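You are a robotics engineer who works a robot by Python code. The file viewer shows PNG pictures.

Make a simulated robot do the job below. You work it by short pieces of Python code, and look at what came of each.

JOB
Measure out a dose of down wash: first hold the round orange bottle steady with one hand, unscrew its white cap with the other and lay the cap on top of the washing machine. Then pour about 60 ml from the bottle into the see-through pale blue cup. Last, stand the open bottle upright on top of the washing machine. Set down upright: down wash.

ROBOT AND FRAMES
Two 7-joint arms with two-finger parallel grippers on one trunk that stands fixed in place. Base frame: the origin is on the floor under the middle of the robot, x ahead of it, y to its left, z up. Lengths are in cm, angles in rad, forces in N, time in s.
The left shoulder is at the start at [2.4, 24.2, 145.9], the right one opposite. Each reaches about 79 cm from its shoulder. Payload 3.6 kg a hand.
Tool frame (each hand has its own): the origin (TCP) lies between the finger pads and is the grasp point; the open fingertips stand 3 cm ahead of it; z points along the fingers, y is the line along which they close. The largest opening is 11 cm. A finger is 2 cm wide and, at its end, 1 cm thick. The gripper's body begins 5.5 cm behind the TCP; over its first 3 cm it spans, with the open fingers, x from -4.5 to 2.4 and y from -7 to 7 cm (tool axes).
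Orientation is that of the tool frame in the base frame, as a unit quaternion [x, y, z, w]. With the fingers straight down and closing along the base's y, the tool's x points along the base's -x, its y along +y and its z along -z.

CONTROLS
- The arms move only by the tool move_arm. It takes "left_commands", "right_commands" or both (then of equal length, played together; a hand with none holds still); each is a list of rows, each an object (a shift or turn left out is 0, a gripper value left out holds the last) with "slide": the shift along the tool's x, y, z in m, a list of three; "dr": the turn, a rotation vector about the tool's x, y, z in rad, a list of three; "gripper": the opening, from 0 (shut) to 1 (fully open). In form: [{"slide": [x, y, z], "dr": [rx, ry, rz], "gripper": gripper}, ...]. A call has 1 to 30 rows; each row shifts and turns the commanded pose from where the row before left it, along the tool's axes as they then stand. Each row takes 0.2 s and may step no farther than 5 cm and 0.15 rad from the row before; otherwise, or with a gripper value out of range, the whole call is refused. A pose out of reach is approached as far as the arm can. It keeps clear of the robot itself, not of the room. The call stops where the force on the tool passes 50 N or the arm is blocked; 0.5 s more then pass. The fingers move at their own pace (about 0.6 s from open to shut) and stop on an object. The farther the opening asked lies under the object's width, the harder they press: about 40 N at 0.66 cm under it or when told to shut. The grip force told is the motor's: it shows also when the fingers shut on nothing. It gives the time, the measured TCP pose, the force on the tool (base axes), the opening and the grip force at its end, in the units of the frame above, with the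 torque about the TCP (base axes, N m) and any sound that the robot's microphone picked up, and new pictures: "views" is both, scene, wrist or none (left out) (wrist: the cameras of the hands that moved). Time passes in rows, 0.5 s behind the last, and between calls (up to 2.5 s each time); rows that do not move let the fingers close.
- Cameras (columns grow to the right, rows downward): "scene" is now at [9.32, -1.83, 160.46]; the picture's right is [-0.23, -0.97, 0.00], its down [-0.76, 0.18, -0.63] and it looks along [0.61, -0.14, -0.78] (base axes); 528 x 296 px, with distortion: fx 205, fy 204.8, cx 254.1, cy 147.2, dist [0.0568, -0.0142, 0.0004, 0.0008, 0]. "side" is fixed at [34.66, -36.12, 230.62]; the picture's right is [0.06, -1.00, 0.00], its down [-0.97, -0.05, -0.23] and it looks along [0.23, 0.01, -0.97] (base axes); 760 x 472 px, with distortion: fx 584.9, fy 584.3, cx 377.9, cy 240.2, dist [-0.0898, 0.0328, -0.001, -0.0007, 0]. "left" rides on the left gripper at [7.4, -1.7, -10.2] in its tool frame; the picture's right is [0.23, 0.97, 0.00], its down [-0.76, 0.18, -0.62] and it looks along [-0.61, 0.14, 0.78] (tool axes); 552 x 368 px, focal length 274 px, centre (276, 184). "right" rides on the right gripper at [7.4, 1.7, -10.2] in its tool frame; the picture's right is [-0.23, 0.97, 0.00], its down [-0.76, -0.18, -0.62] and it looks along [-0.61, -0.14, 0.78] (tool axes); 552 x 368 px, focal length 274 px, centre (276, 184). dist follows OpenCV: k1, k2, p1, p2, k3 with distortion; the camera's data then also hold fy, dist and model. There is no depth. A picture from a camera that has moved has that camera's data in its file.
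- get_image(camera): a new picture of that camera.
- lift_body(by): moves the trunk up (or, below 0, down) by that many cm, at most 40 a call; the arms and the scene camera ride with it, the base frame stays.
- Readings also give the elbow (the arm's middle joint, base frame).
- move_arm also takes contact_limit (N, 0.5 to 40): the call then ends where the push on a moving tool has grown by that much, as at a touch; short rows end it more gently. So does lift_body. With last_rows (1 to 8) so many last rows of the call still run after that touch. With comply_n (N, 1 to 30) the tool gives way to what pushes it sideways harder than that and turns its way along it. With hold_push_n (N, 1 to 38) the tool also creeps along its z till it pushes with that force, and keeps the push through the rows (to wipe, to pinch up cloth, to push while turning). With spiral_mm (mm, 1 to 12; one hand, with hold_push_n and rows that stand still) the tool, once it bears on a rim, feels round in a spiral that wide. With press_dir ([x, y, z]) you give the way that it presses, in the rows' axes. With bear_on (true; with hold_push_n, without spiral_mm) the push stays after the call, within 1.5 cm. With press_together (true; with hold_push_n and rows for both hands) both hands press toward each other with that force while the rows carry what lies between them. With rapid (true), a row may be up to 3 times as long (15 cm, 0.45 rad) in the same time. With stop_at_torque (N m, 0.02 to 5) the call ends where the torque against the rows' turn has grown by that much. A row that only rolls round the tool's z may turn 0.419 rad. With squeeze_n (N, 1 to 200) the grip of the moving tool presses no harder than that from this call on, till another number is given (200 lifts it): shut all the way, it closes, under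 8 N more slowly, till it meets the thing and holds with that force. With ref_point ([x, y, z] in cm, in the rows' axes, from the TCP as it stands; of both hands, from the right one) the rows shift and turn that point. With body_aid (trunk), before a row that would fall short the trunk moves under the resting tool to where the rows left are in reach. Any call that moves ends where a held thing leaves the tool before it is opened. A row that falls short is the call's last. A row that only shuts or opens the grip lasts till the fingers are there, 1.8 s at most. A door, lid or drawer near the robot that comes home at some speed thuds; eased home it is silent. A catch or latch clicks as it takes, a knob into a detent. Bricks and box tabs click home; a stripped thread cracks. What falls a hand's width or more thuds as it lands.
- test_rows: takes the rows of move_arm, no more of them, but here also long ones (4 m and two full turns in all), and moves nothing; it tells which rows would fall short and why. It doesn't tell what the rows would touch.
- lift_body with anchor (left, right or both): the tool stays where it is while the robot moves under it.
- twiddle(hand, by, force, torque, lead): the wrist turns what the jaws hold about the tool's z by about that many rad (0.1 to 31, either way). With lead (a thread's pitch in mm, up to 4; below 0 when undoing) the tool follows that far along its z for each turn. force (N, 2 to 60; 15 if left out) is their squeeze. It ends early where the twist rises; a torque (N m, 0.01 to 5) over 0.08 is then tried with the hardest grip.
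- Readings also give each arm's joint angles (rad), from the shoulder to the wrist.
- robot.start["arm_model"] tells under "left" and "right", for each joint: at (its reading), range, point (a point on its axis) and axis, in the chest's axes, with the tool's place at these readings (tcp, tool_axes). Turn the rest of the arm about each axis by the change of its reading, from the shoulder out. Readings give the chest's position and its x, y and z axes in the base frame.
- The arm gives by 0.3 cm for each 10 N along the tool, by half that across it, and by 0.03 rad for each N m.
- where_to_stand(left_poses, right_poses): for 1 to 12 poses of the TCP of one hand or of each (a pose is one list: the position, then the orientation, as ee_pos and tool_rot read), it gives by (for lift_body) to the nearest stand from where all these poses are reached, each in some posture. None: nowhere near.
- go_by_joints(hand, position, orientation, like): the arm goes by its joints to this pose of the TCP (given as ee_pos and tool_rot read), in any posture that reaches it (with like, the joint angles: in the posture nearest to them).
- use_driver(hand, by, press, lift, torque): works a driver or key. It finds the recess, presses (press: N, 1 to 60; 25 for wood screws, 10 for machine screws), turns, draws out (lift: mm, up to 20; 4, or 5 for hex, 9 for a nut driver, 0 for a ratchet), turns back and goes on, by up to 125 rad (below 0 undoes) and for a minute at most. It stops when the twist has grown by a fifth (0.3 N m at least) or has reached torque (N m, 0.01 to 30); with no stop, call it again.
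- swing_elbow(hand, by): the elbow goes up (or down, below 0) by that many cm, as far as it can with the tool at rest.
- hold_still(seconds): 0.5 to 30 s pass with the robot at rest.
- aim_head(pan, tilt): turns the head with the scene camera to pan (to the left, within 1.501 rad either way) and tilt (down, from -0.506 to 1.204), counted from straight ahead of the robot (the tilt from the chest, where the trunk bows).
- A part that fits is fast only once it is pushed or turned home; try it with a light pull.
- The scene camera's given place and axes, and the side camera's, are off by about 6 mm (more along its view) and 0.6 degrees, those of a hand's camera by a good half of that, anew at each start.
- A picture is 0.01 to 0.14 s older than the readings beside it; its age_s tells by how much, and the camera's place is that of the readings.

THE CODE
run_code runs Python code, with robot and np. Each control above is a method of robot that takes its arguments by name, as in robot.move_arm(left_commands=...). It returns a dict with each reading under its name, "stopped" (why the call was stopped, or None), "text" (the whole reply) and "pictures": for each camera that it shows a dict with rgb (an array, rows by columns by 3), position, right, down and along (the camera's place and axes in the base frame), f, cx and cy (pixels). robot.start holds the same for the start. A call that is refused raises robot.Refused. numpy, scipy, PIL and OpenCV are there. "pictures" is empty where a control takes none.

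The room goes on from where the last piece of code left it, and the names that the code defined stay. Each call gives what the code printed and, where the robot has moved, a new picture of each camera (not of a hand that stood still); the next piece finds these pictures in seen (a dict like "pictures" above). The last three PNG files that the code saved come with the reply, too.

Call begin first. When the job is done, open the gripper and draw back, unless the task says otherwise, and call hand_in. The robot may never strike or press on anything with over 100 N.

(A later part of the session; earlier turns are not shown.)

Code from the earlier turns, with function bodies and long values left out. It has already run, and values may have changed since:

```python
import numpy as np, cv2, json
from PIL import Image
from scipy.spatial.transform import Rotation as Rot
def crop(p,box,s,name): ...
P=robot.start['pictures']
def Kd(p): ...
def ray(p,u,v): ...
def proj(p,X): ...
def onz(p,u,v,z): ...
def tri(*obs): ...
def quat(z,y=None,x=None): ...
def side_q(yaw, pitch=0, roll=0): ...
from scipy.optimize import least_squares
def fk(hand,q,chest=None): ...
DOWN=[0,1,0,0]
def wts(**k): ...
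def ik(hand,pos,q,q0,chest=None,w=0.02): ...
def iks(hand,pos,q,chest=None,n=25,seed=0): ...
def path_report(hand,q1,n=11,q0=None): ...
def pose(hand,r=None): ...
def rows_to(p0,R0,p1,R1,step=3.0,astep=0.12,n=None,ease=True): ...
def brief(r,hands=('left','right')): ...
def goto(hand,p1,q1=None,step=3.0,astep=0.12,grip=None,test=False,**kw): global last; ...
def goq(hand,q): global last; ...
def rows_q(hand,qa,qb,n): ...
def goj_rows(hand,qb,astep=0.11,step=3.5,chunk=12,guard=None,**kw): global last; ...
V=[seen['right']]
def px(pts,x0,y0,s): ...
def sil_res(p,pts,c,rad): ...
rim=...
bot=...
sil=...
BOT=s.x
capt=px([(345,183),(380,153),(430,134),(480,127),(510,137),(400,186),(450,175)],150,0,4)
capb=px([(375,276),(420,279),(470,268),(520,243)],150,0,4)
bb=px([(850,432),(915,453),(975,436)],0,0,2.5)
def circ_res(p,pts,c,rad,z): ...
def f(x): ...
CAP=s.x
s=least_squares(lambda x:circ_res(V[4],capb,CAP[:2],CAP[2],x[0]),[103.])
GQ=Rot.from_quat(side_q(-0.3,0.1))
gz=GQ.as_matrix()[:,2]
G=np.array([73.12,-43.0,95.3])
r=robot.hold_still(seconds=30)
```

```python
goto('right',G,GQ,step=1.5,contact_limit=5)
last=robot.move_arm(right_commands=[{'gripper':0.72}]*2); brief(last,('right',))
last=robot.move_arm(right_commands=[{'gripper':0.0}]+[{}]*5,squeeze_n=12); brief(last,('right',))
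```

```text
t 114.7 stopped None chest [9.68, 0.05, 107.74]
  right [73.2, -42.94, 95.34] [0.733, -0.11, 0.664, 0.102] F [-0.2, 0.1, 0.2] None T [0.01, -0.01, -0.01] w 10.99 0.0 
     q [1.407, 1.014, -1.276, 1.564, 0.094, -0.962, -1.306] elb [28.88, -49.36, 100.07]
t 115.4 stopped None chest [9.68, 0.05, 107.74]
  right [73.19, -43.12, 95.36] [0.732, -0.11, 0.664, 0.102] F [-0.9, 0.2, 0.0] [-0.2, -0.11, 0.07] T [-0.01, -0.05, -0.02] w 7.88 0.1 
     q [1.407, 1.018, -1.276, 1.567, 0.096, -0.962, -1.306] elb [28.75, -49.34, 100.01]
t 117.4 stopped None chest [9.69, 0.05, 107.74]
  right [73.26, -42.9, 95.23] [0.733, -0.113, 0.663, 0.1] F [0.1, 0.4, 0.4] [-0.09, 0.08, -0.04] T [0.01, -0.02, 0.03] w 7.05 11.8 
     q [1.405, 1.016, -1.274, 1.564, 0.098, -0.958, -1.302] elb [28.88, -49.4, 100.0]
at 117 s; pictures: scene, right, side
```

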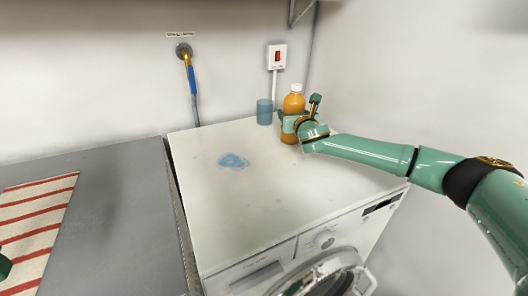

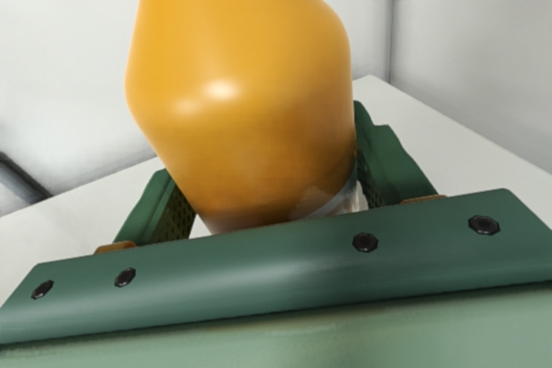

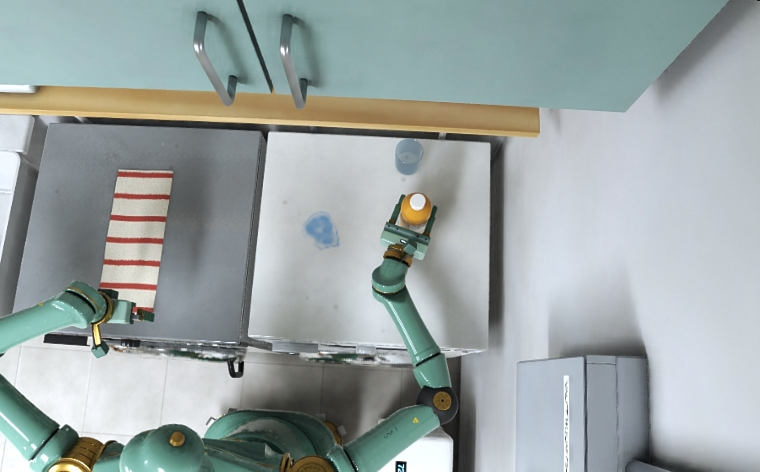

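```python
last=robot.move_arm(right_commands=[{'gripper':0.0}]+[{}]*3,squeeze_n=30); brief(last,('right',))
gp,gR=pose('right'); print('grasp',gp)
UP_T=gR.inv().apply([0,0,1.]); GRASP_Z=gp[2]; print(UP_T)
goto('right',gp+[0,0,3],gR,step=1.0)
last=robot.hold_still(seconds=30); brief(last,('right',)); Wcap=last['right_mean force']
```

```text
t 118.3 stopped None chest [9.69, 0.04, 107.74]
  right [73.24, -42.87, 95.23] [0.733, -0.113, 0.663, 0.1] F [-0.3, 0.3, 0.0] [0.03, 0.04, 0.34] T [0.03, -0.05, -0.01] w 7.05 27.5 
     q [1.405, 1.016, -1.272, 1.564, 0.098, -0.96, -1.302] elb [28.88, -49.4, 100.0]
grasp [ 73.24 -42.87  95.23]
[ 0.995 -0.003 -0.101]
t 119.8 stopped None chest [9.71, 0.04, 107.74]
  right [73.23, -42.88, 98.3] [0.734, -0.112, 0.663, 0.099] F [-0.7, 0.6, -2.7] None T [0.04, -0.03, 0.01] w 7.05 27.8 
     q [1.461, 1.031, -1.262, 1.593, 0.194, -0.979, -1.381] elb [28.91, -49.24, 101.08]
t 149.8 stopped None chest [9.71, 0.04, 107.74]
  right [73.24, -42.88, 98.29] [0.734, -0.112, 0.663, 0.099] F [0.1, -0.9, -3.3] [-0.01, 0.02, -3.03] T [0.03, 0.01, 0.0] w 7.05 27.4 
     q [1.461, 1.031, -1.262, 1.593, 0.192, -0.979, -1.379] elb [28.96, -49.58, 101.18]
at 150 s; pictures: scene, right, side
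```

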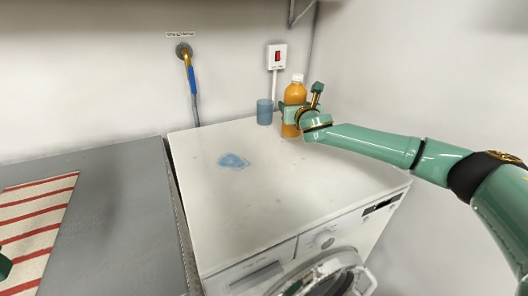

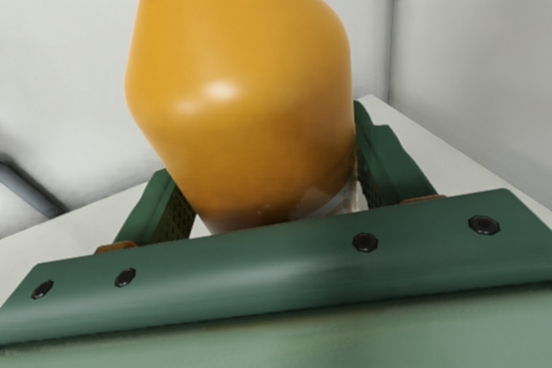

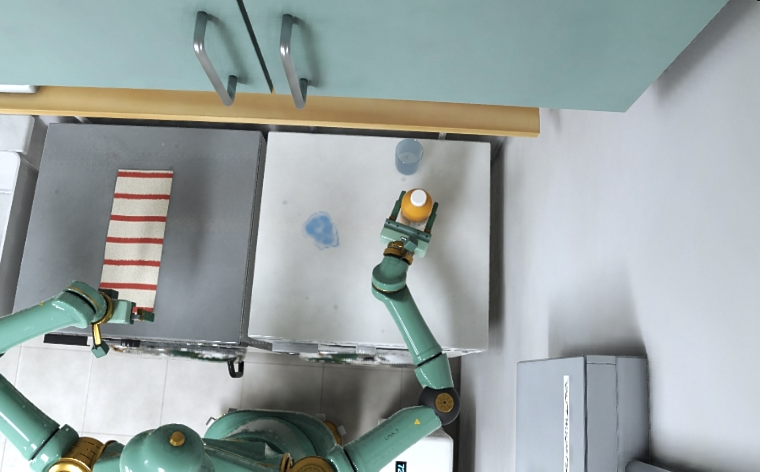

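```python
def yawed(yaw): return Rot.from_rotvec([0,0,yaw+0.3])*gR
goto('right',[52,-11.5,98.3],yawed(0.5),step=2.5,test=True)
goto('right',[62,-27,98.3],yawed(0.1),step=2.5)
if last['right_elbow'][2]>93 and not last['stopped']:
    goto('right',[52,-11.5,98.3],yawed(0.5),step=2.5)
```

```text
every row is in reach
t 152.4 stopped None chest [9.48, -0.07, 107.89]
  right [61.87, -27.1, 98.4] [0.742, 0.037, 0.669, -0.034] F [-0.5, 0.3, -2.8] None T [0.02, -0.02, 0.02] w 7.05 27.5 
     q [1.368, 1.161, -1.286, 2.183, 0.168, -1.054, -1.349] elb [25.01, -51.75, 101.48]
t 154.9 stopped None chest [9.47, -0.1, 107.82]
  right [52.1, -11.52, 98.14] [0.718, 0.182, 0.651, -0.166] F [-0.3, 0.3, -2.8] None T [0.03, 0.01, 0.02] w 7.05 27.5 
     q [1.363, 0.99, -1.374, 2.47, 0.161, -1.122, -1.422] elb [28.75, -48.81, 98.75]
at 155 s; pictures: scene, right, side
```

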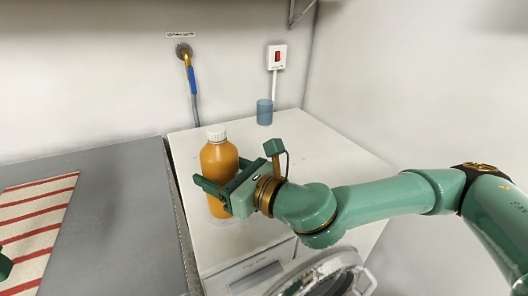

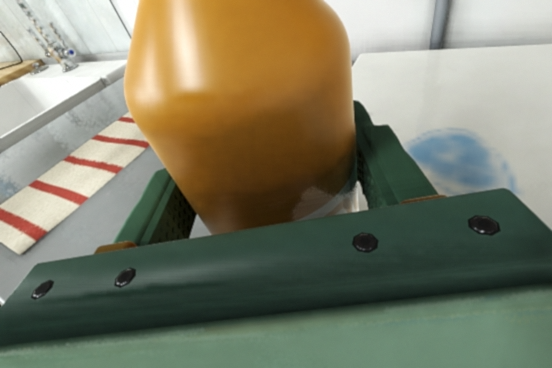

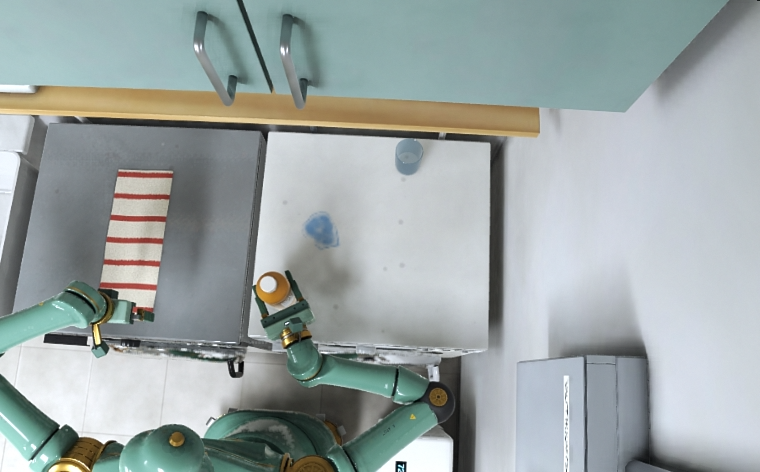

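```python
goto('right',[52,-11.5,95.8],yawed(0.5),step=1.0)
goto('right',[52,-11.5,94.9],yawed(0.5),step=0.15,contact_limit=2.5)
last=robot.hold_still(seconds=2); brief(last)
for a in [0,-1.5,-3]:
    tq=(Rot.from_rotvec([0,0,a])*Rot.from_quat(DOWN)).as_quat()
    print(a,ik('left',[52,-11.5,110.5],tq,np.array(last['left_joint angles'])+[0,0,0,0,0,0,a]))
goto('left',[52,-11.5,110.5],test=True)
```

```text
t 156.4 stopped None chest [9.48, -0.11, 107.82]
  right [52.0, -11.41, 95.88] [0.719, 0.182, 0.65, -0.166] F [0.0, -0.8, -2.8] None T [0.02, 0.01, -0.02] w 7.05 26.9 
     q [1.297, 0.983, -1.393, 2.445, 0.054, -1.1, -1.401] elb [28.69, -48.5, 97.45]
t 158.5 stopped stopped in row 8 (right hand): the force on the tool changed by as much as was asked; the commanded pose now lies on the row's line, as far along as the tool got chest [9.46, -0.1, 107.82]
  right [52.05, -11.52, 95.33] [0.719, 0.182, 0.65, -0.166] F [0.2, -0.5, -1.2] None T [-0.02, 0.02, 0.0] w 7.05 26.9 
     q [1.283, 0.983, -1.396, 2.436, 0.03, -1.089, -1.396] elb [28.32, -48.51, 97.25]
t 160.5 stopped None chest [9.46, -0.1, 107.82]
  left [43.91, 21.92, 102.65] [0.0, 1.0, -0.001, -0.001] F [0.0, -0.4, -0.2] [0.18, -0.06, 0.07] T [0.03, -0.01, 0.0] w 10.98 0.1 
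     q [2.299, 0.909, -1.62, 2.066, 2.702, -2.121, 1.908] elb [30.58, 47.02, 116.64]
  right [52.08, -11.56, 95.44] [0.719, 0.18, 0.651, -0.165] F [-0.6, -0.3, -3.1] [0.07, 0.1, -2.05] T [-0.01, 0.03, -0.02] w 7.05 27.8 
     q [1.283, 0.986, -1.396, 2.436, 0.028, -1.086, -1.396] elb [28.49, -48.65, 97.15]
0 (array([ 2.344, -0.322, -1.592,  0.694,  2.862, -2.29 ,  1.903]), np.float64(0.0001314928797353134))
-1.5 (array([ 2.343, -0.322, -1.591,  0.694,  2.861, -2.292,  0.404]), np.float64(0.0001318828150816018))
-3 (array([ 2.343, -0.323, -1.591,  0.693,  2.862, -2.292, -1.097]), np.float64(0.0001321351393603315))
every row is in reach
at 160 s; pictures: scene, right, side
```

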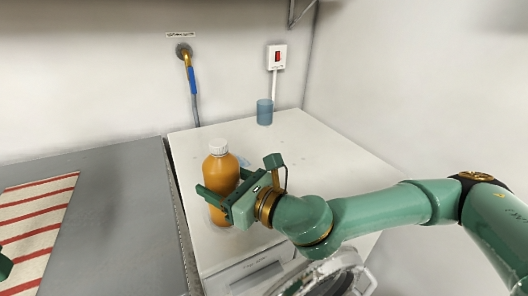

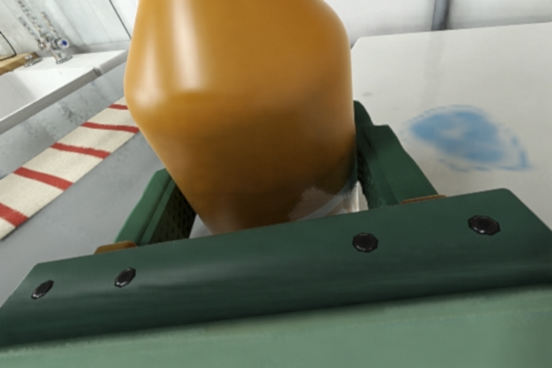

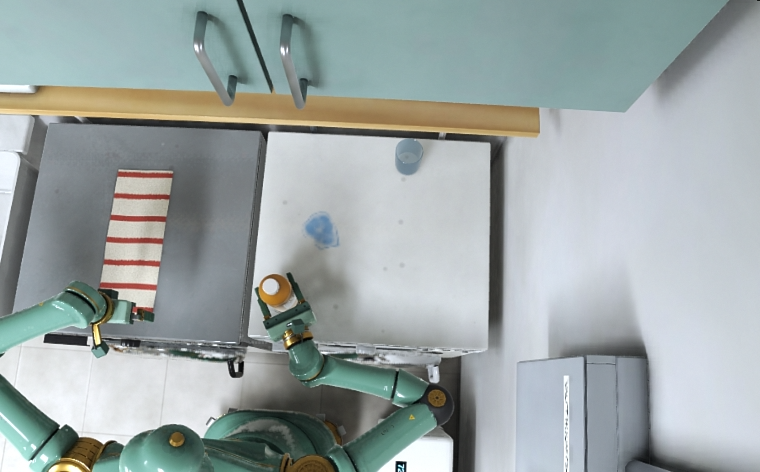

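```python
last=robot.move_arm(right_commands=[{'slide':list(-UP_T*0.0012)},{},{}]); brief(last,('right',))
goto('left',[48,8,110.5],DOWN,step=2.5)
L=[]
r=goto('left',[52,-11.5,110.5],DOWN,step=2.0,grip=0.6,views='wrist'); L.append(r['pictures']['left']); print(last['text'][-700:])
```

```text
t 161.1 stopped None chest [9.44, -0.11, 107.83]
  right [52.07, -11.54, 95.44] [0.719, 0.182, 0.65, -0.166] F [1.0, -0.7, 1.3] [0.71, -0.54, 1.33] T [-0.03, 0.07, -0.01] w 7.05 27.6 
     q [1.283, 0.986, -1.396, 2.436, 0.026, -1.086, -1.396] elb [28.49, -48.65, 97.15]
t 163.6 stopped None chest [9.44, -0.1, 107.83]
  left [48.06, 7.94, 110.61] [0.0, 1.0, 0.0, -0.001] F [-0.2, -0.7, 0.6] None T [0.02, 0.02, -0.03] w 10.98 0.2 
     q [2.435, 0.4, -1.637, 1.604, 2.862, -2.129, 1.962] elb [36.25, 33.55, 124.17]
t 166.7 stopped None chest [9.45, -0.12, 107.82]
  left [52.0, -11.57, 110.52] [0.0, 1.0, 0.0, -0.001] F [-0.1, -0.2, -0.2] None T [-0.04, -0.02, 0.02] w 6.64 0.0 
     q [2.307, -0.332, -1.492, 0.679, 2.812, -2.368, 1.969] elb [36.54, 11.32, 120.5]
rip_force: 0.0
left_joint angles: [2.307, -0.332, -1.492, 0.679, 2.812, -2.368, 1.969]
left_elbow: [36.54, 11.32, 120.5]
right_ee_pos: [52.04, -11.52, 95.44]
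right_tool_rot: [0.719, 0.181, 0.65, -0.166]
right_ft_force: [1.0, -0.6, 2.4]
right_torque: [0.03, -0.03, 0.02]
right_width: 7.05
right_grip_force: 27.4
right_joint angles: [1.279, 0.984, -1.396, 2.436, 0.024, -1.087, -1.395]
right_elbow: [28.28, -48.43, 97.34]
left joints allow a turn about the tool's z of: [5.411, -1.047]
trunk travel left (down, up): [-19.1, 57.2]
chest position: [9.45, -0.12, 107.82]
chest axes: [[0.9649, 0.0001, -0.2627], [0.0, 1.0, 0.0002], [0.2627, -0.0002, 0.9649]]
head pan, tilt: [-0.449, 0.599]
stops so far: 1
at 167 s; pictures: scene, left, side
```

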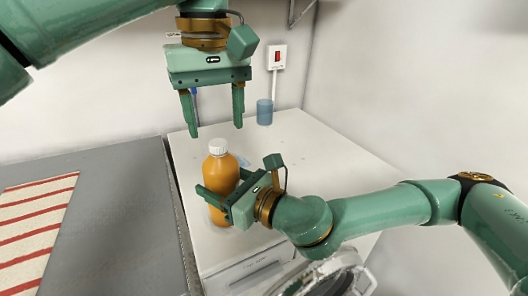

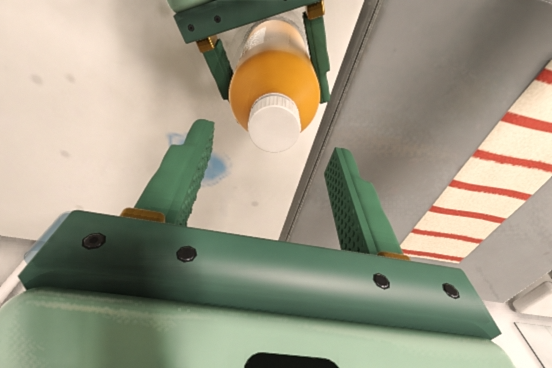

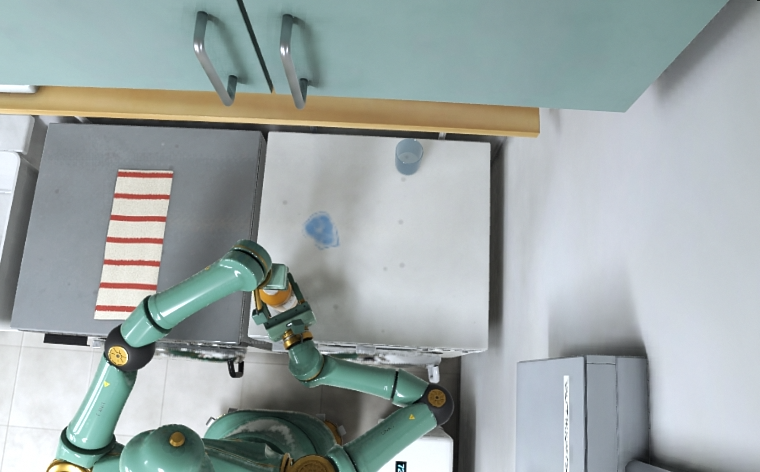

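```python
print(robot.test_rows(left_commands=[{'dr':[0,0,0.15]}]*30)['text'])
crop(L[0],(200,40,350,180),7,'a.png')
```

```text
every row is in reach
at 167 s; pictures: scene, side, a.png
```

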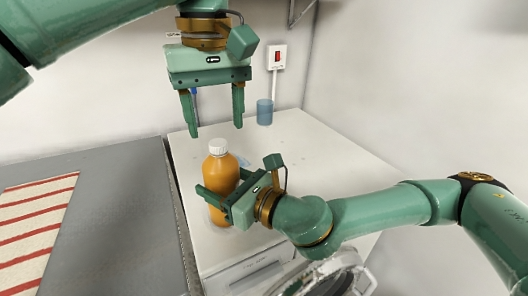

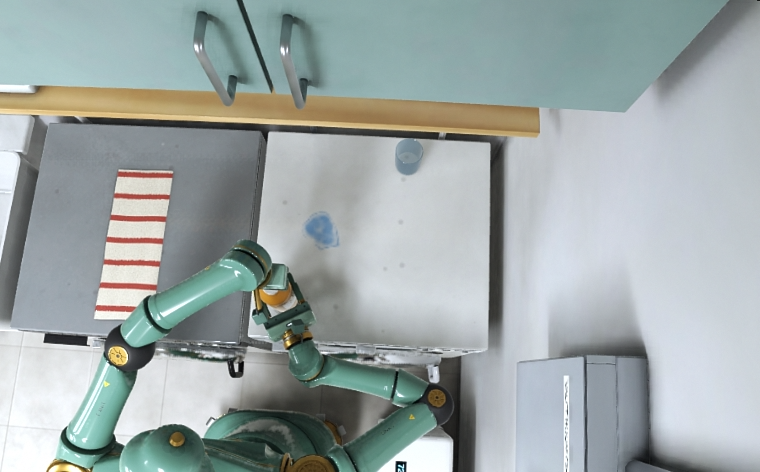

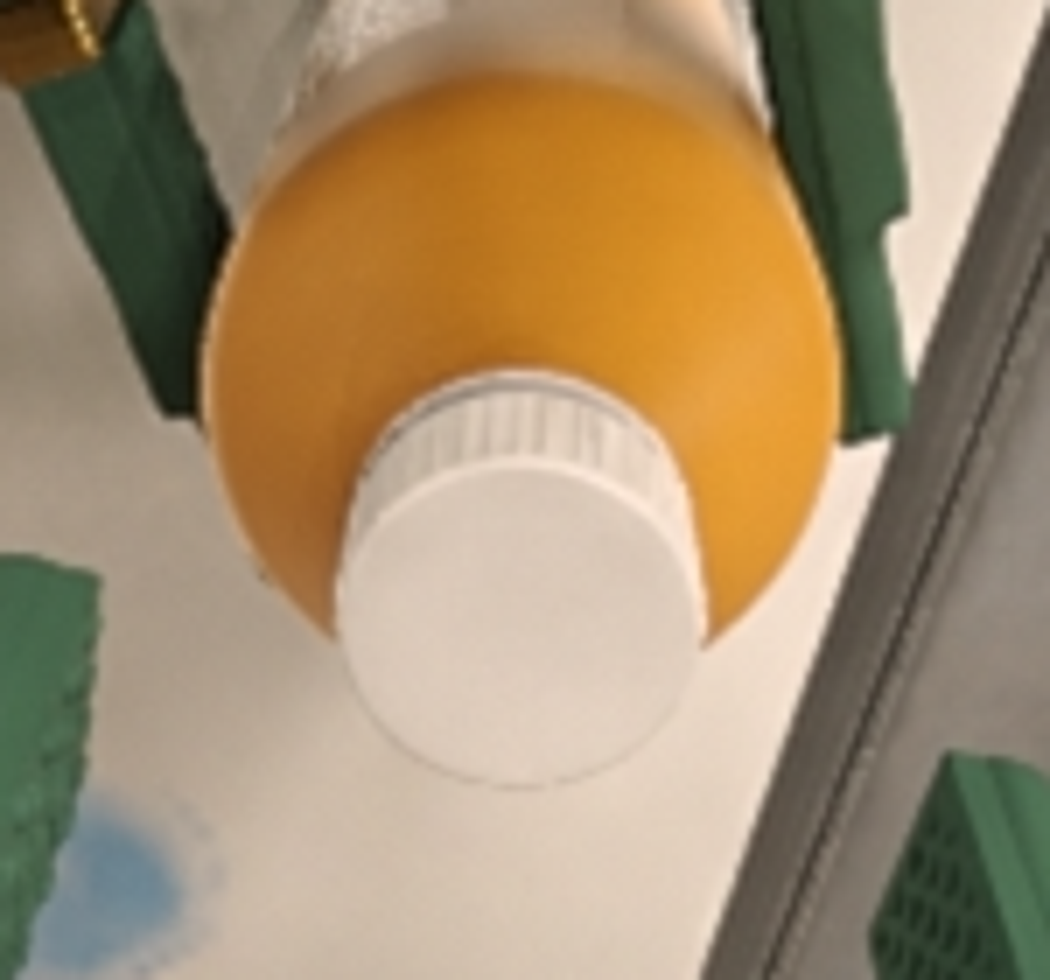

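```python
for i in range(3):
    last=robot.move_arm(left_commands=[{'dr':[0,0,0.15]}]*10,views='wrist'); brief(last,('left',))
    if last['stopped']: break
    L.append(robot.get_image(camera='left')['pictures']['left'])
im=np.hstack([np.array(Image.fromarray(p['rgb']).crop((220,70,330,180)).resize((440,440),Image.BICUBIC)) for p in L]); Image.fromarray(im).save('a.png')
```

```text
t 169.8 stopped None chest [9.53, -0.04, 107.71]
  left [52.07, -11.4, 110.45] [0.681, 0.732, 0.001, 0.0] F [-0.5, 0.1, -1.3] None T [0.02, 0.0, 0.0] w 6.64 0.0 
     q [2.206, -0.347, -1.232, 0.686, 2.688, -2.581, 0.656] elb [37.84, 11.17, 118.08]
t 172.7 stopped None chest [8.85, -0.08, 109.24]
  left [52.03, -11.47, 110.64] [0.997, 0.072, 0.002, 0.0] F [0.8, 0.4, 0.5] None T [0.02, 0.02, 0.0] w 6.64 0.1 
     q [2.124, -0.344, -1.175, 0.723, 2.608, -2.601, -0.817] elb [37.67, 11.04, 118.39]
t 175.4 stopped None chest [9.02, 0.07, 109.03]
  left [52.07, -11.48, 110.44] [0.779, -0.627, -0.002, -0.003] F [-0.4, 0.4, 0.5] None T [-0.02, 0.02, 0.03] w 6.64 0.0 
     q [2.155, -0.344, -1.241, 0.7, 2.634, -2.545, -2.372] elb [37.12, 10.88, 118.71]
at 175 s; pictures: scene, left, side, a.png
```

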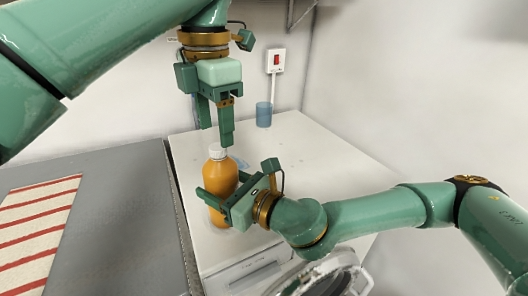

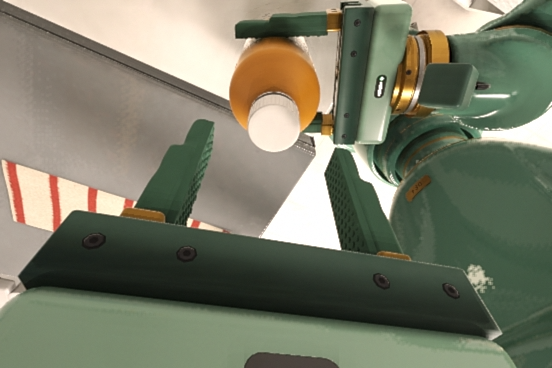

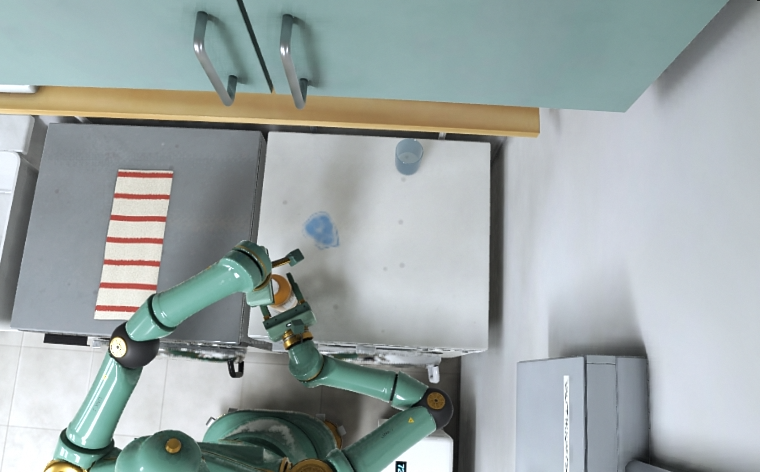

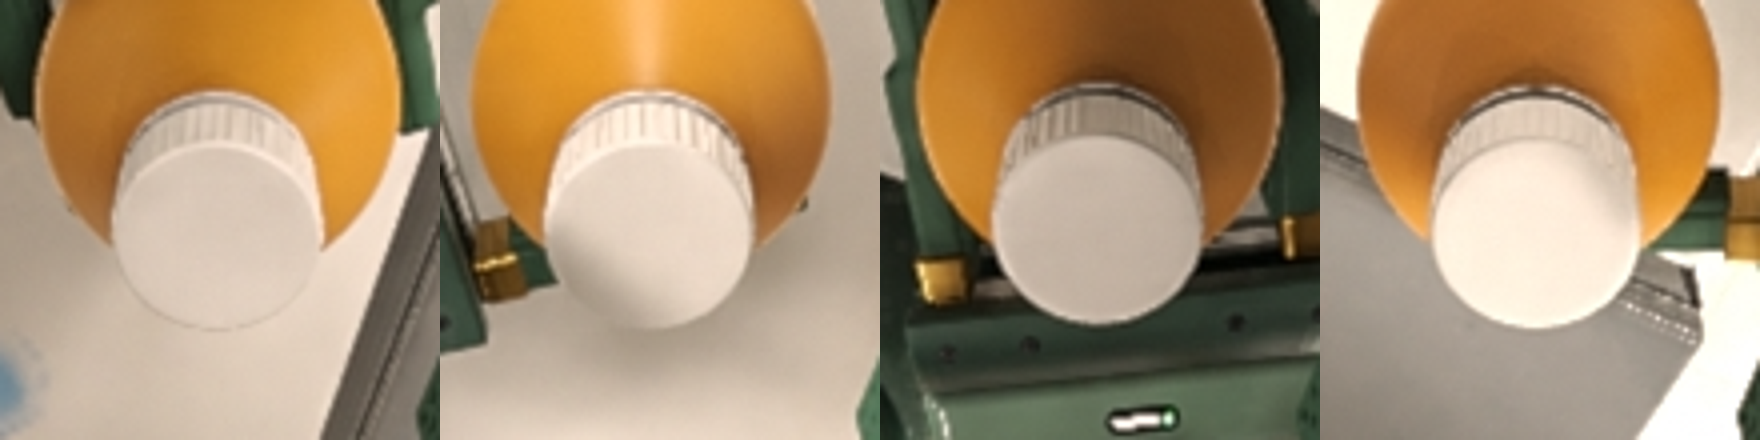

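```python
cs=px([(216,236),(208,235),(217,229),(215,232)],220,70,4)
C,res=tri(*[(p,u,v) for p,(u,v) in zip(L,cs)]);print(C,res)
pts=px([(335,620),(400,745),(520,790),(640,748),(705,630),(660,520),(520,457),(390,510)],200,40,7)
for z in [105.3,105.7,106.1]:
    s=least_squares(lambda x:circ_res(L[0],pts,x[:2],x[2],z),[52,-11.5,1.6]);print(z,s.x)
brief(last)
```

```text
[ 52.004 -11.428 105.837] [0.3, 0.2, 0.24, 0.19]
105.3 [ 52.474 -11.605   1.616]
105.7 [ 52.273 -11.649   1.574]
106.1 [ 52.071 -11.693   1.532]
t 175.4 stopped None chest [9.02, 0.07, 109.03]
  left [52.07, -11.48, 110.44] [0.779, -0.627, -0.002, -0.003] F [-0.4, 0.4, 0.5] None T [-0.02, 0.02, 0.03] w 6.64 0.0 
     q [2.155, -0.344, -1.241, 0.7, 2.634, -2.545, -2.372] elb [37.12, 10.88, 118.71]
  right [51.99, -11.49, 95.4] [0.719, 0.181, 0.65, -0.165] F [-1.0, 0.1, 4.5] None T [0.05, -0.03, -0.02] w 7.05 27.0 
     q [1.234, 0.976, -1.401, 2.4, -0.033, -1.052, -1.388] elb [27.72, -48.42, 97.87]
at 175 s; pictures: none, as the robot has not moved
```

```python
last=robot.move_arm(right_commands=[{'gripper':0.0},{},{}],squeeze_n=200); brief(last,('right',))
_,R=pose('left'); Rl=Rot.from_quat(quat([0,0,-1],y=R.as_matrix()[:,1]))
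goto('left',[52.0,-11.45,107.45],Rl,step=0.6,grip=0.42,contact_limit=4)
last=robot.move_arm(left_commands=[{'gripper':0.0}]+[{}]*4,squeeze_n=12,views='wrist'); brief(last)
r=robot.aim_head(pan=-0.35,tilt=0.35); crop(r['pictures']['scene'],(190,120,350,260),6,'a.png')
```

```text
t 176.0 stopped None chest [8.81, -0.0, 109.21]
  right [51.99, -11.48, 95.4] [0.719, 0.179, 0.652, -0.163] F [-0.7, -0.5, 4.7] [-0.58, 0.08, 4.44] T [0.0, 0.05, -0.01] w 7.02 39.5 
     q [1.23, 0.97, -1.401, 2.398, -0.031, -1.066, -1.386] elb [27.71, -48.18, 98.0]
t 178.4 stopped None chest [8.82, 0.01, 109.21]
  left [52.03, -11.33, 107.53] [0.779, -0.627, 0.003, 0.001] F [-0.3, -0.3, 0.4] None T [0.02, 0.0, 0.04] w 4.61 0.2 
     q [2.065, -0.291, -1.234, 0.845, 2.538, -2.473, -2.356] elb [38.84, 12.67, 116.65]
t 180.6 stopped None chest [8.81, -0.0, 109.21]
  left [52.2, -11.37, 107.4] [0.779, -0.627, 0.003, 0.002] F [-0.1, -0.1, 0.6] [0.29, -0.4, 0.65] T [-0.01, -0.01, -0.02] w 3.27 10.4 
     q [2.065, -0.293, -1.232, 0.84, 2.538, -2.475, -2.36] elb [38.78, 12.41, 116.88]
  right [52.0, -11.47, 95.4] [0.719, 0.179, 0.652, -0.163] F [-1.0, 0.2, 4.8] [-0.6, -0.09, 4.55] T [-0.01, 0.06, -0.03] w 7.02 39.6 
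     q [1.23, 0.969, -1.401, 2.398, -0.03, -1.066, -1.386] elb [27.71, -48.18, 98.0]
at 182 s; pictures: scene, left, side, a.png
```

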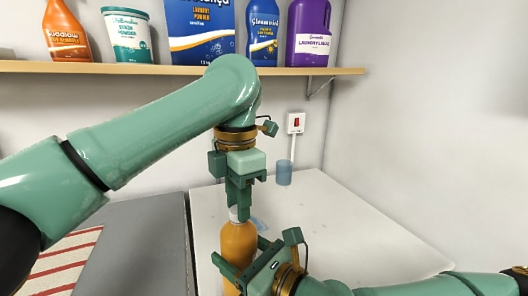

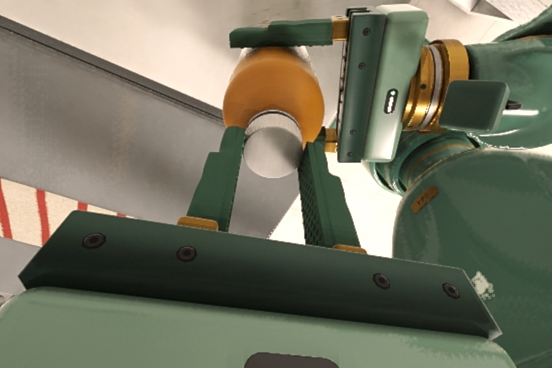

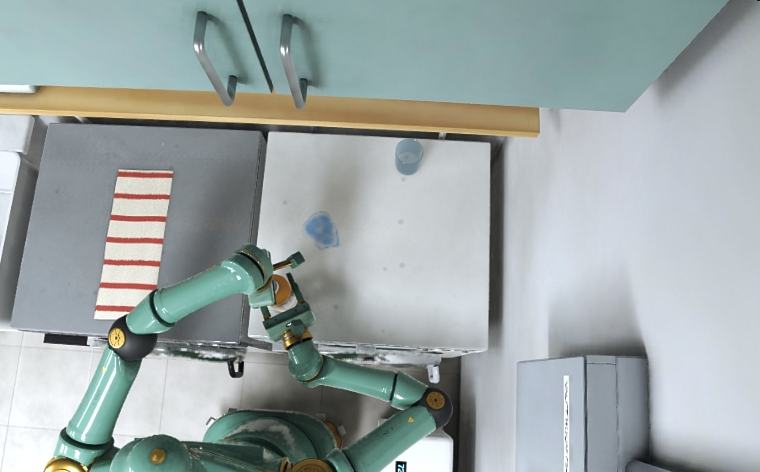

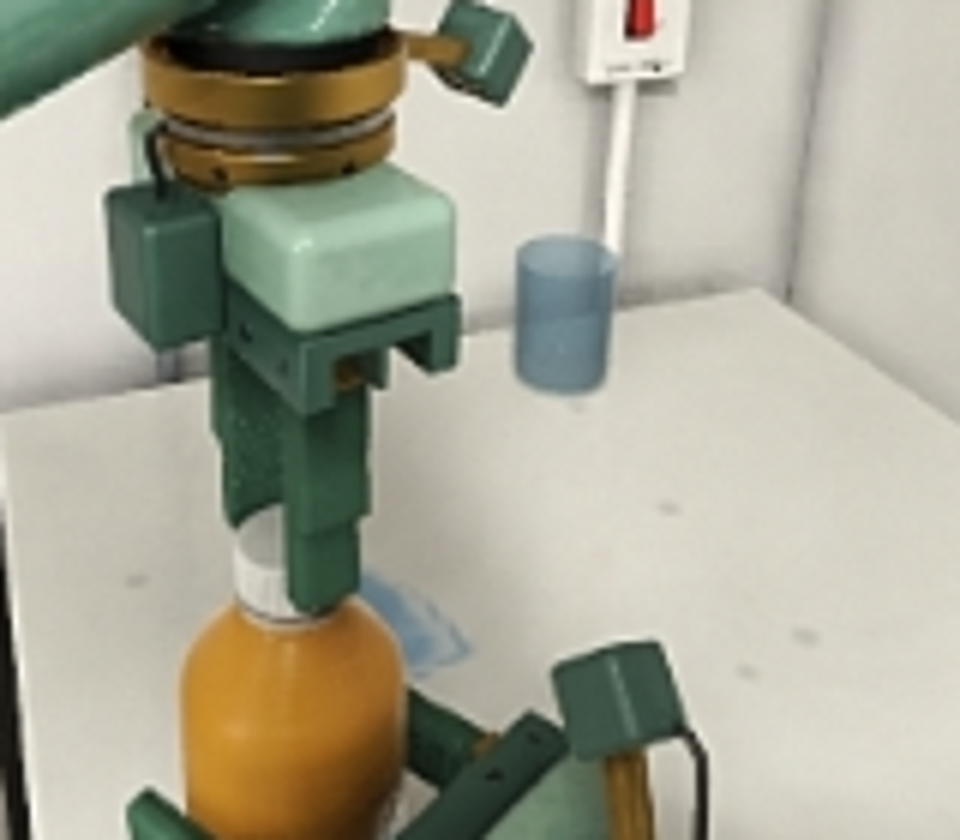

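```python
last=robot.move_arm(left_commands=[{'gripper':0.0}]+[{}]*2,squeeze_n=200); brief(last,('left',))
def undo(a,n,lead=0.3,**kw):
    global last
    last=robot.move_arm(left_commands=[{'dr':[0,0,-a/n],'slide':[0,0,-lead/100*a/n/(2*np.pi)]}]*n+[{},{}],**kw)
    print('L',last['left_ee_pos'],last['left_mean force'] if 'left_mean force' in last else last['left_ft_force'],last['left_torque'],last['left_width'],'q7',last['left_joint angles'][6],'| R',last.get('right_mean force'),last['right_torque'],last['stopped'])
    for l in last['text'].split('\n'):
        if 'sound' in l or 'heard' in l or 'reach' in l or 'leant' in l: print(l)
for i in range(4):
    undo(0.15,4)
    if last['stopped']: break
```

```text
t 182.4 stopped None chest [8.82, -0.0, 109.21]
  left [52.17, -11.36, 107.41] [0.778, -0.628, 0.003, 0.002] F [0.5, -1.2, 1.1] [0.29, 0.06, 1.42] T [-0.07, -0.07, -0.01] w 3.24 38.8 
     q [2.063, -0.291, -1.232, 0.845, 2.538, -2.473, -2.36] elb [39.03, 12.66, 116.68]
L [52.19, -11.36, 107.42] [-0.05, 0.35, 1.19] [-0.03, 0.0, -0.36] 3.24 q7 -2.25 | R [1.08, 0.4, 3.25] [-0.03, -0.12, 0.38] None
L [52.23, -11.38, 107.43] [-1.31, -0.54, 1.3] [0.01, 0.0, -0.17] 3.24 q7 -2.122 | R [1.09, 1.16, 3.6] [-0.05, -0.06, 0.29] None
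L [52.25, -11.4, 107.45] [-1.96, -0.1, 1.66] [0.01, 0.01, -0.03] 3.24 q7 -1.998 | R [1.74, 1.24, 3.9] [-0.02, -0.03, 0.11] None
L [52.22, -11.35, 107.45] [-1.83, -1.16, 3.71] [-0.04, -0.03, -0.04] 3.24 q7 -1.868 | R [1.9, 2.1, 3.64] [-0.14, -0.07, 0.09] None
at 188 s; pictures: scene, left, side
```

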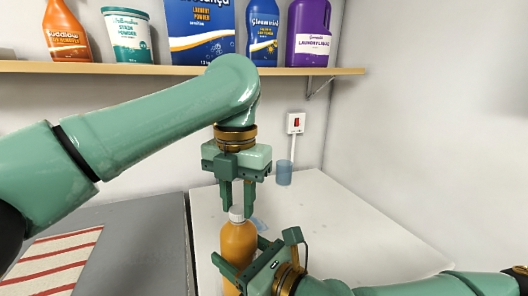

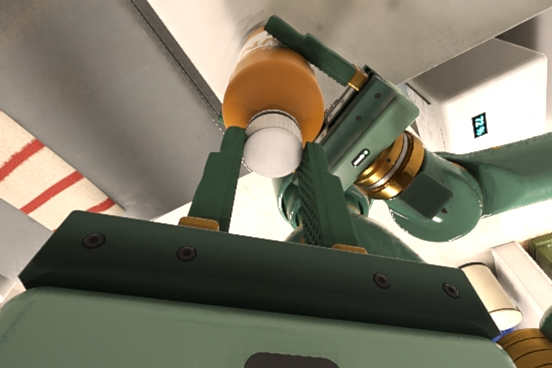

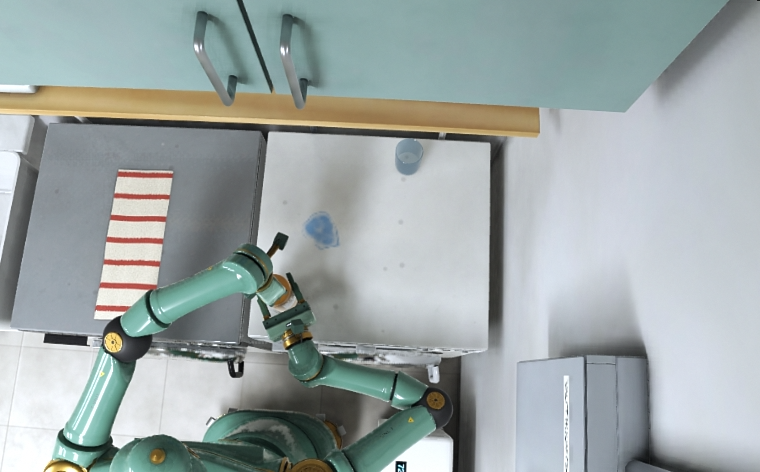

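```python
tot=0.6
def ease(fz=-1.0):
    global last
    F=np.array(last['left_mean force']); d=np.array([F[0]*0.015,F[1]*0.015,(F[2]-fz)*0.025]); d=np.clip(d,-0.15,0.15)
    _,R=pose('left'); return R.inv().apply(d)/100
def undo2(a,n,lead=0.35,fz=-1.0):
    global last,tot
    d=ease(fz)
    rows=[{'dr':[0,0,-a/n],'slide':[0,0,-lead/100*a/n/(2*np.pi)]} for _ in range(n)]
    rows=[{'slide':[float(v) for v in d]}]+rows+[{}]*4
    last=robot.move_arm(left_commands=rows); tot+=a
    print(round(tot,2),'L',last['left_ee_pos'],last['left_mean force'],last['left_torque'],last['left_width'],'q7',last['left_joint angles'][6],'| R',last.get('right_mean force'),last['right_ee_pos'],last['stopped'])
    for l in last['text'].split('\n'):
        if 'sound' in l or 'heard' in l or 'reach' in l or 'leant' in l: print(l)
for i in range(8):
    undo2(0.5,5)
    if last['stopped'] or np.abs(last['left_mean force']).max()>12 or last['left_joint angles'][6]>2.45: break
```

```text
1.1 L [52.06, -11.44, 107.57] [-0.78, -0.84, 1.12] [-0.01, 0.02, 0.04] 3.24 q7 -1.443 | R [0.93, 1.54, 4.04] [52.06, -11.46, 95.26] None
1.6 L [52.01, -11.49, 107.6] [0.83, -1.41, -1.91] [-0.04, -0.08, 0.01] 3.24 q7 -0.97 | R [-1.09, 0.55, 4.13] [52.03, -11.49, 95.26] None
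2.1 L [51.97, -11.5, 107.75] [0.7, -0.85, -4.96] [0.0, -0.06, 0.02] 3.24 q7 -0.466 | R [-0.88, 0.71, 3.89] [52.07, -11.49, 95.26] None
2.6 L [51.96, -11.49, 107.77] [0.54, -0.59, -1.61] [-0.02, -0.03, 0.05] 3.24 q7 0.03 | R [-0.98, 0.75, 4.19] [52.04, -11.48, 95.26] None
3.1 L [51.9, -11.53, 107.72] [1.32, 0.68, -0.87] [0.12, -0.18, 0.03] 3.24 q7 0.532 | R [-1.3, -0.29, 4.5] [51.9, -11.53, 95.29] None
3.6 L [52.01, -11.42, 107.78] [0.13, -1.12, -1.79] [0.16, -0.13, 0.01] 3.24 q7 1.023 | R [-0.59, 0.92, 5.08] [51.93, -11.49, 95.29] None
4.1 L [51.96, -11.4, 107.8] [1.88, -0.97, -1.19] [0.18, -0.18, -0.02] 3.24 q7 1.515 | R [-1.37, 0.05, 5.83] [51.9, -11.5, 95.28] None
4.6 L [52.01, -11.45, 107.83] [0.45, 0.35, -0.88] [0.3, 0.06, 0.08] 3.24 q7 2.018 | R [-0.63, -0.95, 5.4] [51.91, -11.53, 95.27] None
at 205 s; pictures: scene, left, side
```

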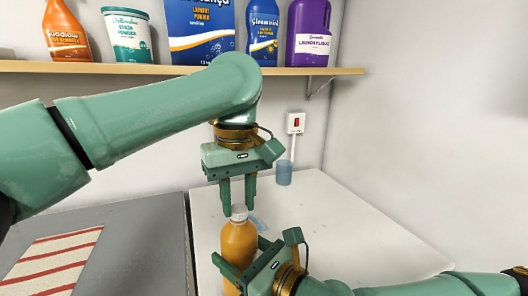

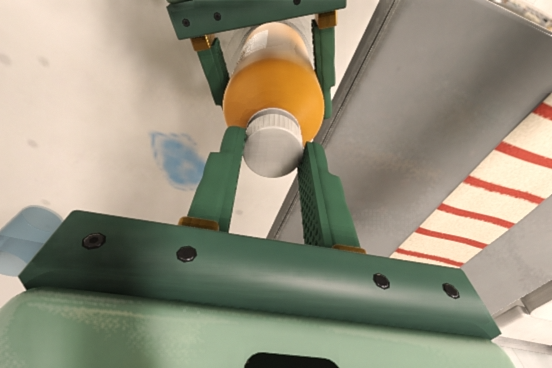

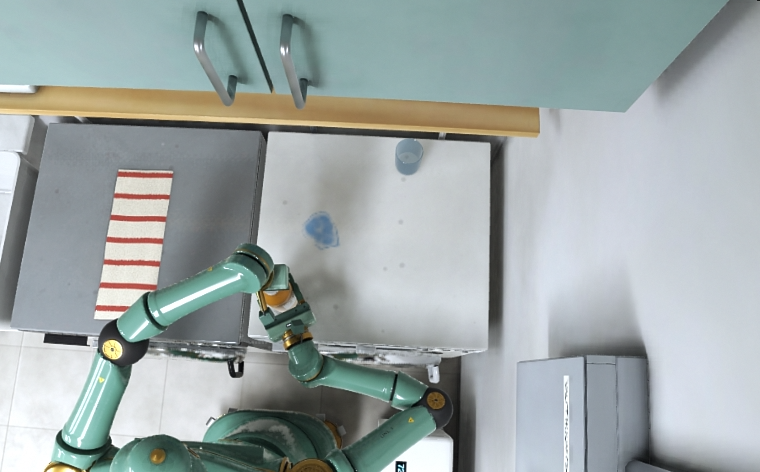

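```python
undo2(0.4,4); undo2(0.4,4)
last=robot.move_arm(left_commands=[{'slide':[0,0,-0.001]}]*6,contact_limit=4,views='wrist'); brief(last)
last=robot.hold_still(seconds=1.5); brief(last)
```

```text
5.0 L [52.08, -11.46, 107.97] [-0.89, 1.18, -0.06] [0.05, 0.0, 0.0] 3.24 q7 2.396 | R [0.49, -1.28, 5.94] [52.13, -11.55, 95.37] None
5.4 L [52.03, -11.41, 108.02] [-0.11, 0.82, -0.18] [0.03, 0.0, -0.02] 3.24 q7 2.735 | R [-0.21, -1.1, 5.64] [52.11, -11.53, 95.36] None
t 210.4 stopped None chest [8.89, -0.14, 108.85]
  left [52.07, -11.54, 108.62] [-0.437, 0.9, -0.001, -0.003] F [0.6, -0.5, 0.6] None T [-0.02, -0.04, 0.01] w 3.24 38.4 
     q [2.307, -0.293, -1.67, 0.777, 2.819, -2.147, 2.738] elb [36.64, 12.22, 121.37]
  right [52.1, -11.53, 95.36] [0.719, 0.18, 0.651, -0.164] F [-0.5, -0.5, 5.0] None T [-0.15, -0.15, 0.03] w 7.01 38.9 
     q [1.237, 0.974, -1.396, 2.407, -0.017, -1.07, -1.391] elb [27.85, -48.4, 97.83]
t 211.9 stopped None chest [8.9, -0.14, 108.85]
  left [52.08, -11.52, 108.62] [-0.437, 0.899, -0.001, -0.002] F [1.0, -0.4, -0.7] [-0.16, 0.36, -0.13] T [-0.02, -0.01, 0.01] w 3.24 38.8 
     q [2.309, -0.293, -1.67, 0.777, 2.819, -2.147, 2.737] elb [36.64, 12.22, 121.37]
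  right [52.1, -11.52, 95.36] [0.719, 0.179, 0.651, -0.163] F [0.1, -0.6, 5.6] [-0.41, -0.48, 5.16] T [-0.12, -0.18, -0.04] w 7.01 39.2 
     q [1.237, 0.974, -1.396, 2.407, -0.017, -1.07, -1.391] elb [27.85, -48.4, 97.83]
at 212 s; pictures: scene, left, side
```

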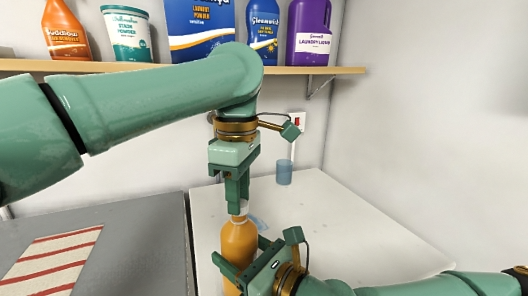

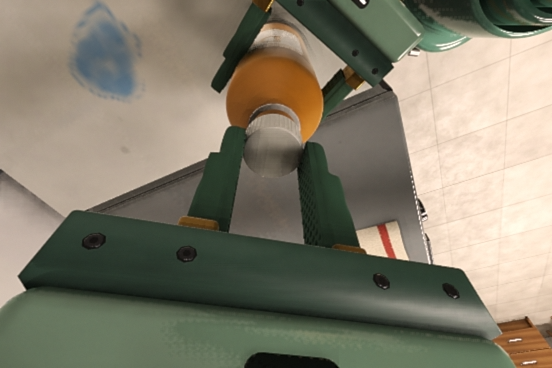

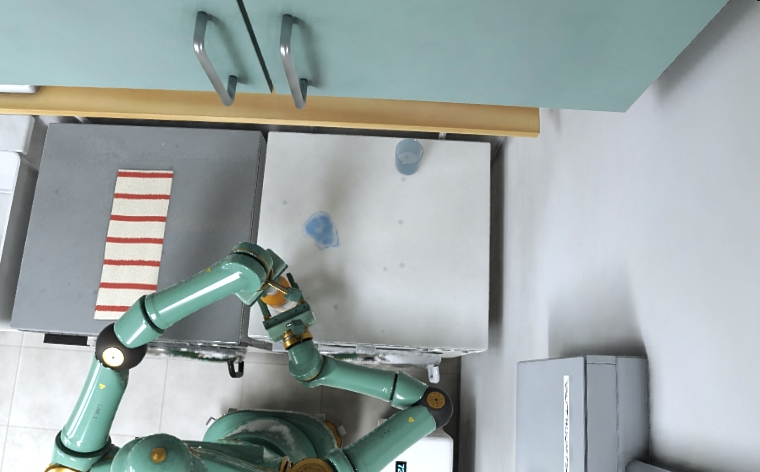

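```python
goto('left',[52.05,-11.5,111],step=0.4,contact_limit=4)
if not last['stopped']:
    r=goto('left',[52,-4,111],Rot.from_rotvec([0,0,0.0])*Rot.from_quat(DOWN),step=1.5,views='both')
    crop(r['pictures']['scene'],(170,140,310,280),6,'a.png'); N1=r['pictures']['left']; N1s=r['pictures']['scene']; Rn1=pose('right')
    crop(N1,(80,0,330,200),4,'b.png')
```

```text
t 214.0 stopped None chest [8.89, -0.14, 108.85]
  left [52.03, -11.49, 110.9] [-0.437, 0.899, -0.002, -0.003] F [0.0, -0.2, 0.0] None T [0.01, -0.01, 0.02] w 3.24 38.2 
     q [2.335, -0.332, -1.646, 0.67, 2.88, -2.25, 2.754] elb [36.01, 11.59, 122.13]
t 216.5 stopped None chest [8.9, -0.13, 108.85]
  left [52.15, -3.98, 111.06] [0.0, 1.0, 0.001, 0.004] F [0.0, -0.3, -0.3] None T [-0.02, 0.03, -0.02] w 3.24 38.0 
     q [2.22, -0.028, -1.415, 1.091, 2.761, -2.382, 2.091] elb [39.46, 20.33, 120.73]
at 217 s; pictures: scene, left, side, a.png, b.png
```

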